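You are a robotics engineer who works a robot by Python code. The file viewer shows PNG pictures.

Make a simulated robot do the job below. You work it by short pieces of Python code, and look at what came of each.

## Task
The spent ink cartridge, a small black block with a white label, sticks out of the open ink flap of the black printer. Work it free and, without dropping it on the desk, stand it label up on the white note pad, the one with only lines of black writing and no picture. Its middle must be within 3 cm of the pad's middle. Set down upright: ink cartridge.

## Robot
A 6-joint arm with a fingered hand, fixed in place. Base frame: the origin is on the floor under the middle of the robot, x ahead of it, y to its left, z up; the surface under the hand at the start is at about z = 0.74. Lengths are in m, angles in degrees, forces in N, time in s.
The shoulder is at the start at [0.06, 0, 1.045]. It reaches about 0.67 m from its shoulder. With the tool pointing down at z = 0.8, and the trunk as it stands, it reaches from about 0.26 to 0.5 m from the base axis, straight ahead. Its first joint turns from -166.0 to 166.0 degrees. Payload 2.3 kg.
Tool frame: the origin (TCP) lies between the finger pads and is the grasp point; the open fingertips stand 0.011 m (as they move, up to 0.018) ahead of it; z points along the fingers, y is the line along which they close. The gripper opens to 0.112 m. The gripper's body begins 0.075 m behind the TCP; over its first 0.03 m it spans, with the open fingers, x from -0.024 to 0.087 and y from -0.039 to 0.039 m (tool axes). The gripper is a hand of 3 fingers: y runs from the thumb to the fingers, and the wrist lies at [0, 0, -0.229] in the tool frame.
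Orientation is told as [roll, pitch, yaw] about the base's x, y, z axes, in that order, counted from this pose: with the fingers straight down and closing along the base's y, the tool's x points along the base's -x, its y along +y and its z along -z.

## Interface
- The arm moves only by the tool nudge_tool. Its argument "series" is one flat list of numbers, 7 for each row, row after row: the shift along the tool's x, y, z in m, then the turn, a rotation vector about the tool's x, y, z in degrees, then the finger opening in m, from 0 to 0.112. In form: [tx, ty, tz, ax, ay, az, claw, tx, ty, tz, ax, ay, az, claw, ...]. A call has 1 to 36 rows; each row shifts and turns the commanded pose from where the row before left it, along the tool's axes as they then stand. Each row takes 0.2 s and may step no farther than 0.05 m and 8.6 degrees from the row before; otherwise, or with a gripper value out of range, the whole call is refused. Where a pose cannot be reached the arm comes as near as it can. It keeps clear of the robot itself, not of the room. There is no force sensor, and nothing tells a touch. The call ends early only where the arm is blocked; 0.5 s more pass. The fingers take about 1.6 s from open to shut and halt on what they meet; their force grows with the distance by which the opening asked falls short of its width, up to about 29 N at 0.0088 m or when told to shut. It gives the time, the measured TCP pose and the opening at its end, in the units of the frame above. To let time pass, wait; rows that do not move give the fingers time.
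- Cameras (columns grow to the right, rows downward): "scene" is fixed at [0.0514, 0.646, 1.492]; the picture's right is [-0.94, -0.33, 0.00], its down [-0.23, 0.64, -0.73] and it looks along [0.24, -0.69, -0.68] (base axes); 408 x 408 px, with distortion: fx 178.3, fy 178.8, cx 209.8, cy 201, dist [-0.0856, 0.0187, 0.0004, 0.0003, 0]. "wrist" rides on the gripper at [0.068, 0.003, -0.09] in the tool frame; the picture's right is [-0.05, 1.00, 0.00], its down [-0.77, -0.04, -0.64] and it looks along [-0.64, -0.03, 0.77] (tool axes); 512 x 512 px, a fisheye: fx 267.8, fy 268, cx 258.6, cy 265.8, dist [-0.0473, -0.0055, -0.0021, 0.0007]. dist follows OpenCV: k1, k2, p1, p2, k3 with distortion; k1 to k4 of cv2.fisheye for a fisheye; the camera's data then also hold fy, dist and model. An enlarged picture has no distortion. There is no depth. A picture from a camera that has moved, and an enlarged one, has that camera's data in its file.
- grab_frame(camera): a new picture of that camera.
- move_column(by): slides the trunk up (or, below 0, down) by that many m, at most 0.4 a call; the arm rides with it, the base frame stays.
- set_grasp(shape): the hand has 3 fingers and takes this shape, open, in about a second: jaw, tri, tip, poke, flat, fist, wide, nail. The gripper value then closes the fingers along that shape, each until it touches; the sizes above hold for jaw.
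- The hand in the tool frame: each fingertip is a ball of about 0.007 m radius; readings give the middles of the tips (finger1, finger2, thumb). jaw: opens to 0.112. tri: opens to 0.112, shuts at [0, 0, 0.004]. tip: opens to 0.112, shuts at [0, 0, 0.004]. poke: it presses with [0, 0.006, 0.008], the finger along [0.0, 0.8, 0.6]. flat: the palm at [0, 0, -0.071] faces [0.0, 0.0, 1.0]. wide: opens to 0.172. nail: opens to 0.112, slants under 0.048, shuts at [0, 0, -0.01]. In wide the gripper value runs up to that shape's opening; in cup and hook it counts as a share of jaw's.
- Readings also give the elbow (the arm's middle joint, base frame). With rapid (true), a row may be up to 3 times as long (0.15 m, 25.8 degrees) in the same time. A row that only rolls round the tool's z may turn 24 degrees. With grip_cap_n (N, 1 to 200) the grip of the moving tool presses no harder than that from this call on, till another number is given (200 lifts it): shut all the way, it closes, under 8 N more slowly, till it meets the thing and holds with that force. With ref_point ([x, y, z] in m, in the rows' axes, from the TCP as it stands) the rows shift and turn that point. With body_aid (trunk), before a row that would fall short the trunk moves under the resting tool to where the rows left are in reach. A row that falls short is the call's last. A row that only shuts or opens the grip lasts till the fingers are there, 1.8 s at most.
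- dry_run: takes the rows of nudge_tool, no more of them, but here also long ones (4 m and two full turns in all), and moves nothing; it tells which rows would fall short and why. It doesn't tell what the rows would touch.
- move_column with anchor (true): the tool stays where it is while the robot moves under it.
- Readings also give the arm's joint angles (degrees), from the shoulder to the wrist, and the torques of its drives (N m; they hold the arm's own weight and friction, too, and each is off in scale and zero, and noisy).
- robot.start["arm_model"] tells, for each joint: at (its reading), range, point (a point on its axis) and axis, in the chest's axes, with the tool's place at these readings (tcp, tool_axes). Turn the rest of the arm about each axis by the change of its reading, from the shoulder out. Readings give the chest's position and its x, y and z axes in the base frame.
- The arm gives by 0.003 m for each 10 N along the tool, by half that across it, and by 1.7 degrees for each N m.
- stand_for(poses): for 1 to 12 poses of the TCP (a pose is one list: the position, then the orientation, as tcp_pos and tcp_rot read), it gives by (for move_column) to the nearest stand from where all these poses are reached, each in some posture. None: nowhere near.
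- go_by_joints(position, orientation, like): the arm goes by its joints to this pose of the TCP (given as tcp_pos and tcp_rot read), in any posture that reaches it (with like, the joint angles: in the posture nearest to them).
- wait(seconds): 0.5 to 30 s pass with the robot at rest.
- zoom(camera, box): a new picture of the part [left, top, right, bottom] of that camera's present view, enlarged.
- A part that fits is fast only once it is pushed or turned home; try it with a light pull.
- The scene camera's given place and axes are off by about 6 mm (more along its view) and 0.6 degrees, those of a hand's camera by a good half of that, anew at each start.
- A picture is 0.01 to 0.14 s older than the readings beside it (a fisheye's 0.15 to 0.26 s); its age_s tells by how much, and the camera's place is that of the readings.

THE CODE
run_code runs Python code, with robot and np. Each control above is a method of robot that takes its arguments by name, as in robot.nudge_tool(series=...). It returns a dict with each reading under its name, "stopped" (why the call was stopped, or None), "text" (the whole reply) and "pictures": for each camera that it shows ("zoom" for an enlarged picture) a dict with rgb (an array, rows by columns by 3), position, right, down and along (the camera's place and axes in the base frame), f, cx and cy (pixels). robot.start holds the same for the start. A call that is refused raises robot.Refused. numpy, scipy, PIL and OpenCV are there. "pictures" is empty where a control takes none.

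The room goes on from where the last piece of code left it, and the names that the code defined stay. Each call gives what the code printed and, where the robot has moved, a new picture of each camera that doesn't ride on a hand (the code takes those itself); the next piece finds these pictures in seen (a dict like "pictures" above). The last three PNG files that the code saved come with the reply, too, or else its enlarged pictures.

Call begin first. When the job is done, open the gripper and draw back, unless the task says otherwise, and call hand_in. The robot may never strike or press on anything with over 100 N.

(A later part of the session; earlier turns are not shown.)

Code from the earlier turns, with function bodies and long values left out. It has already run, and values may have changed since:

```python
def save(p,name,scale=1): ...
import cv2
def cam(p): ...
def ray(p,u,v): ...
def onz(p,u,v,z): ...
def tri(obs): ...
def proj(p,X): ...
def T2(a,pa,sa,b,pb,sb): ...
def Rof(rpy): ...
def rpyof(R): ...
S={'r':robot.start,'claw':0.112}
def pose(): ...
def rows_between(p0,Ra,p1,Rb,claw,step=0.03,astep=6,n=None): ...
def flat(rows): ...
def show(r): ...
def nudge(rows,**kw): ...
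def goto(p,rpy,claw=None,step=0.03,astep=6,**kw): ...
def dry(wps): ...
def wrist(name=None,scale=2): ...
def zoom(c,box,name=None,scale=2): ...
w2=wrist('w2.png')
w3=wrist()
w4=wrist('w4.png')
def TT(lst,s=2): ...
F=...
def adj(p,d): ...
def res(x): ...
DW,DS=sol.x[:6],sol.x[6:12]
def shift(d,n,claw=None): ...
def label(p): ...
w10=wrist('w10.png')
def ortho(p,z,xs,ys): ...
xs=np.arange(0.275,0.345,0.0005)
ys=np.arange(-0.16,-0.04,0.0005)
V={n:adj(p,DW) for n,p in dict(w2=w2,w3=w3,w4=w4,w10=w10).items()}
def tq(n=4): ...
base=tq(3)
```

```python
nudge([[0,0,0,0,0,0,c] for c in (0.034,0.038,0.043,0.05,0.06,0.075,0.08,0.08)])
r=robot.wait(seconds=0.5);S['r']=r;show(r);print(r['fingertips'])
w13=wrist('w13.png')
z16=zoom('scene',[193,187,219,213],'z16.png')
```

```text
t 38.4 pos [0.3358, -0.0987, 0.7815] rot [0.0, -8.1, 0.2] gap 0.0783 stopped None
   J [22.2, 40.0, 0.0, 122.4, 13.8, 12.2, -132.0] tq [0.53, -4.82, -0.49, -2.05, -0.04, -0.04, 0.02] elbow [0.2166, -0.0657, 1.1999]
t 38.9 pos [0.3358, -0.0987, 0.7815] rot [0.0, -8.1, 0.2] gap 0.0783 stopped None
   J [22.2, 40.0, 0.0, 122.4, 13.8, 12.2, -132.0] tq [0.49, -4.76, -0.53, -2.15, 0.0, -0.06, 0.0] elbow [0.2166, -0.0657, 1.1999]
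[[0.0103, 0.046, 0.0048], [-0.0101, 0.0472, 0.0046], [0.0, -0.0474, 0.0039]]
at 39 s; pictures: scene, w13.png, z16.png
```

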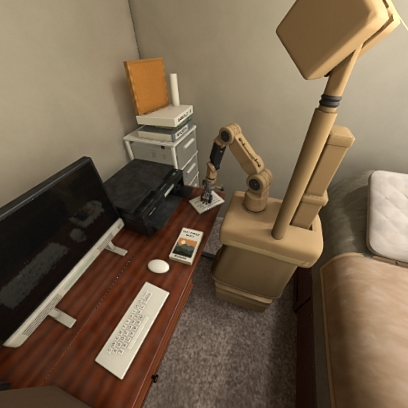

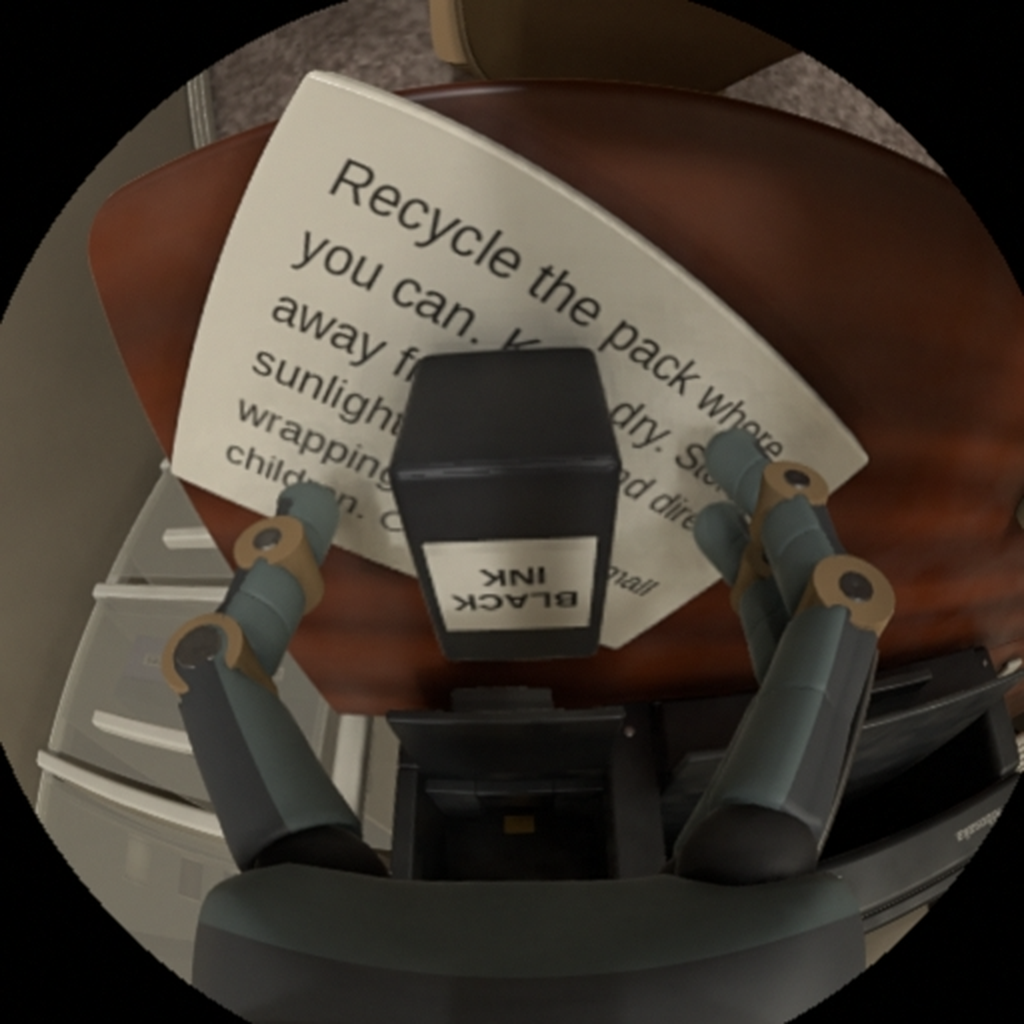

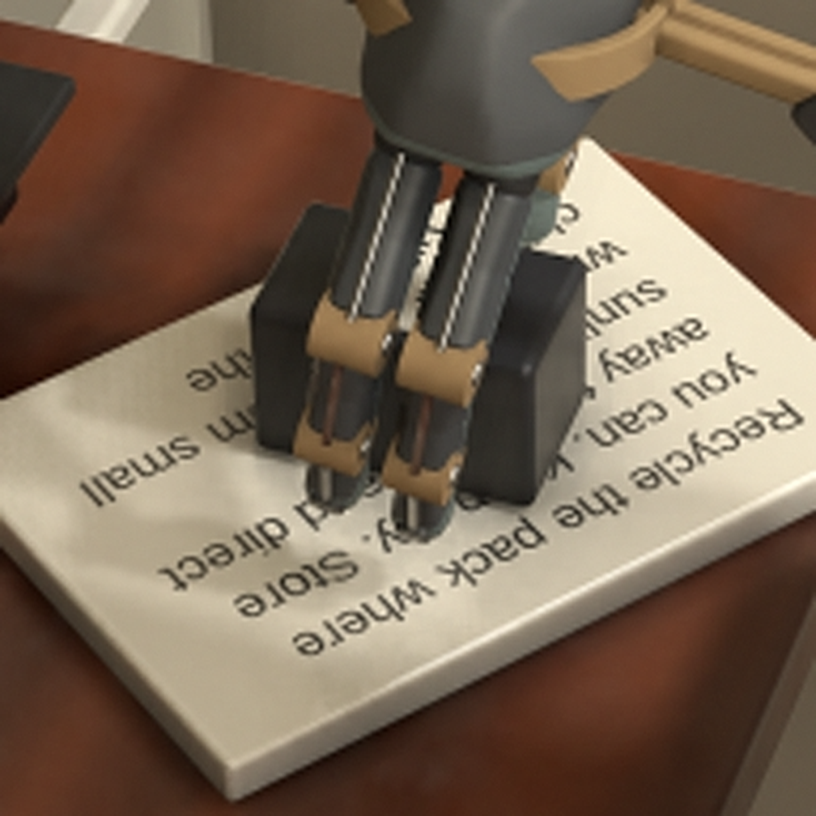

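```python
shift([0,0,0.08],8)
goto([0.335,-0.10,0.98],[0,0,0],claw=0.112,step=0.02)
r=robot.wait(seconds=2);S['r']=r;show(r)
w14=wrist('w14.png')
z17=zoom('scene',[165,165,230,230],'z17.png')
```

```text
t 41.0 pos [0.3353, -0.0977, 0.8621] rot [0.0, -8.2, 0.2] gap 0.0783 stopped None
   J [22.1, 22.8, 0.0, 122.2, -1.6, 32.0, -126.2] tq [0.27, -3.73, -0.52, -3.16, -0.04, -0.01, 0.06] elbow [0.1706, -0.043, 1.2434]
t 42.7 pos [0.334, -0.0998, 0.9799] rot [-0.1, 0.1, -0.1] gap 0.1117 stopped None
   J [20.1, 14.5, 0.0, 97.2, -23.2, 81.0, -133.0] tq [0.81, -3.91, -0.35, -3.98, -0.05, 0.06, 0.0] elbow [0.1423, -0.0273, 1.2588]
t 44.7 pos [0.3339, -0.1, 0.98] rot [-0.1, 0.1, -0.1] gap 0.1117 stopped None
   J [20.2, 14.6, 0.0, 97.2, -23.2, 81.0, -133.1] tq [0.48, -4.04, -0.54, -3.61, -0.01, -0.03, 0.01] elbow [0.1423, -0.0273, 1.2588]
at 45 s; pictures: scene, w14.png, z17.png
```

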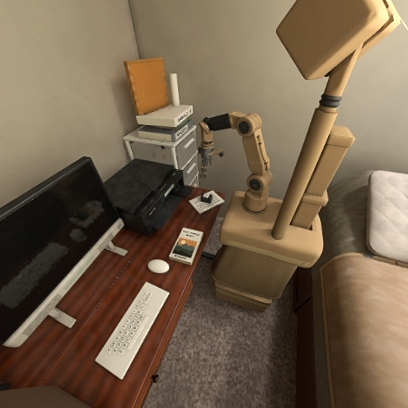

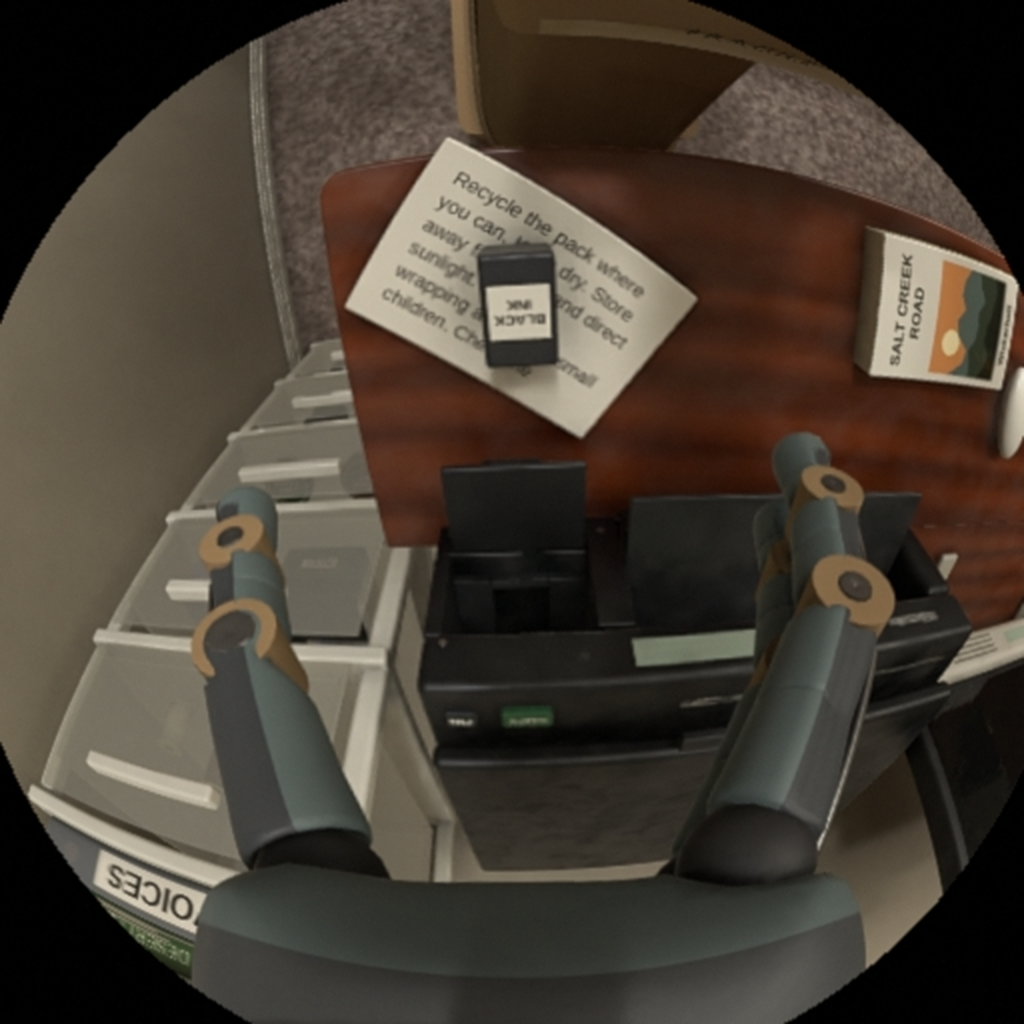

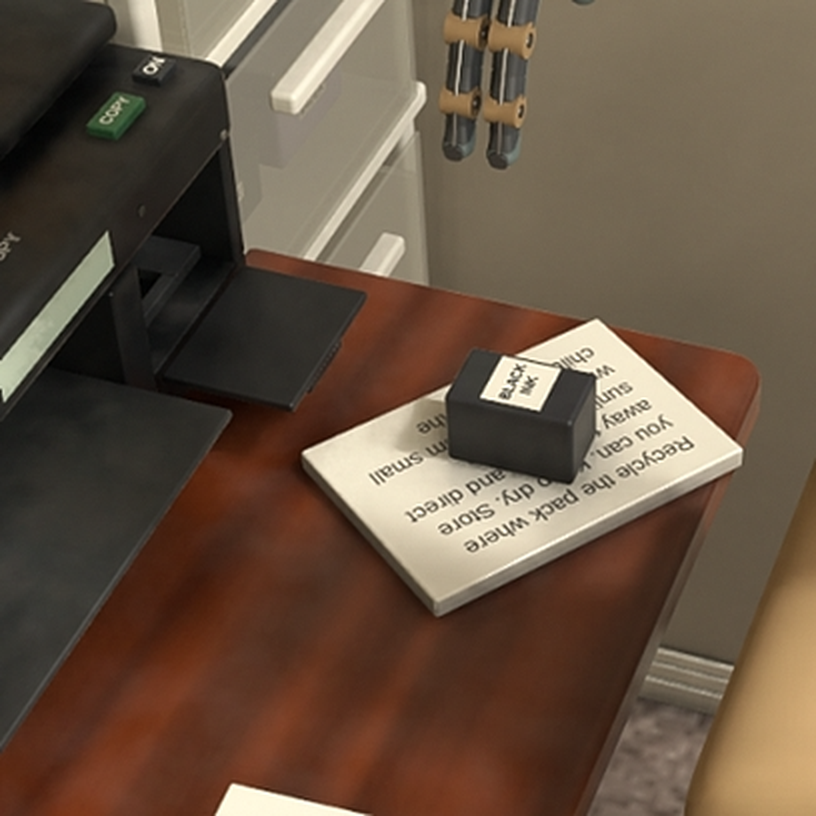

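```python
a=adj(w14,DW);b=adj(z17,DS)
lab,_=TT([(a,(519,313)),(b,(521,383))]);print(lab,_)
C=np.array([TT([(a,u),(b,v)])[0] for u,v in [((581,437),(303,453)),((346,305),(597,320)),((447,138),(742,450)),((697,299),(438,602))]]);print(C,C.mean(0))
print('offset',np.linalg.norm(lab[:2]-C.mean(0)[:2]))
```

```text
[ 0.3451 -0.1002  0.7944] [0.0001, 0.0001]
[[ 0.4471 -0.0632  0.7492]
 [ 0.3419 -0.2077  0.751 ]
 [ 0.242  -0.1354  0.7514]
 [ 0.3463  0.0096  0.7505]] [ 0.3443 -0.0992  0.7505]
offset 0.0012937431662722345
at 45 s; pictures: none, as the robot has not moved
```

Request:
hand_in()

```text
Handed in.
```

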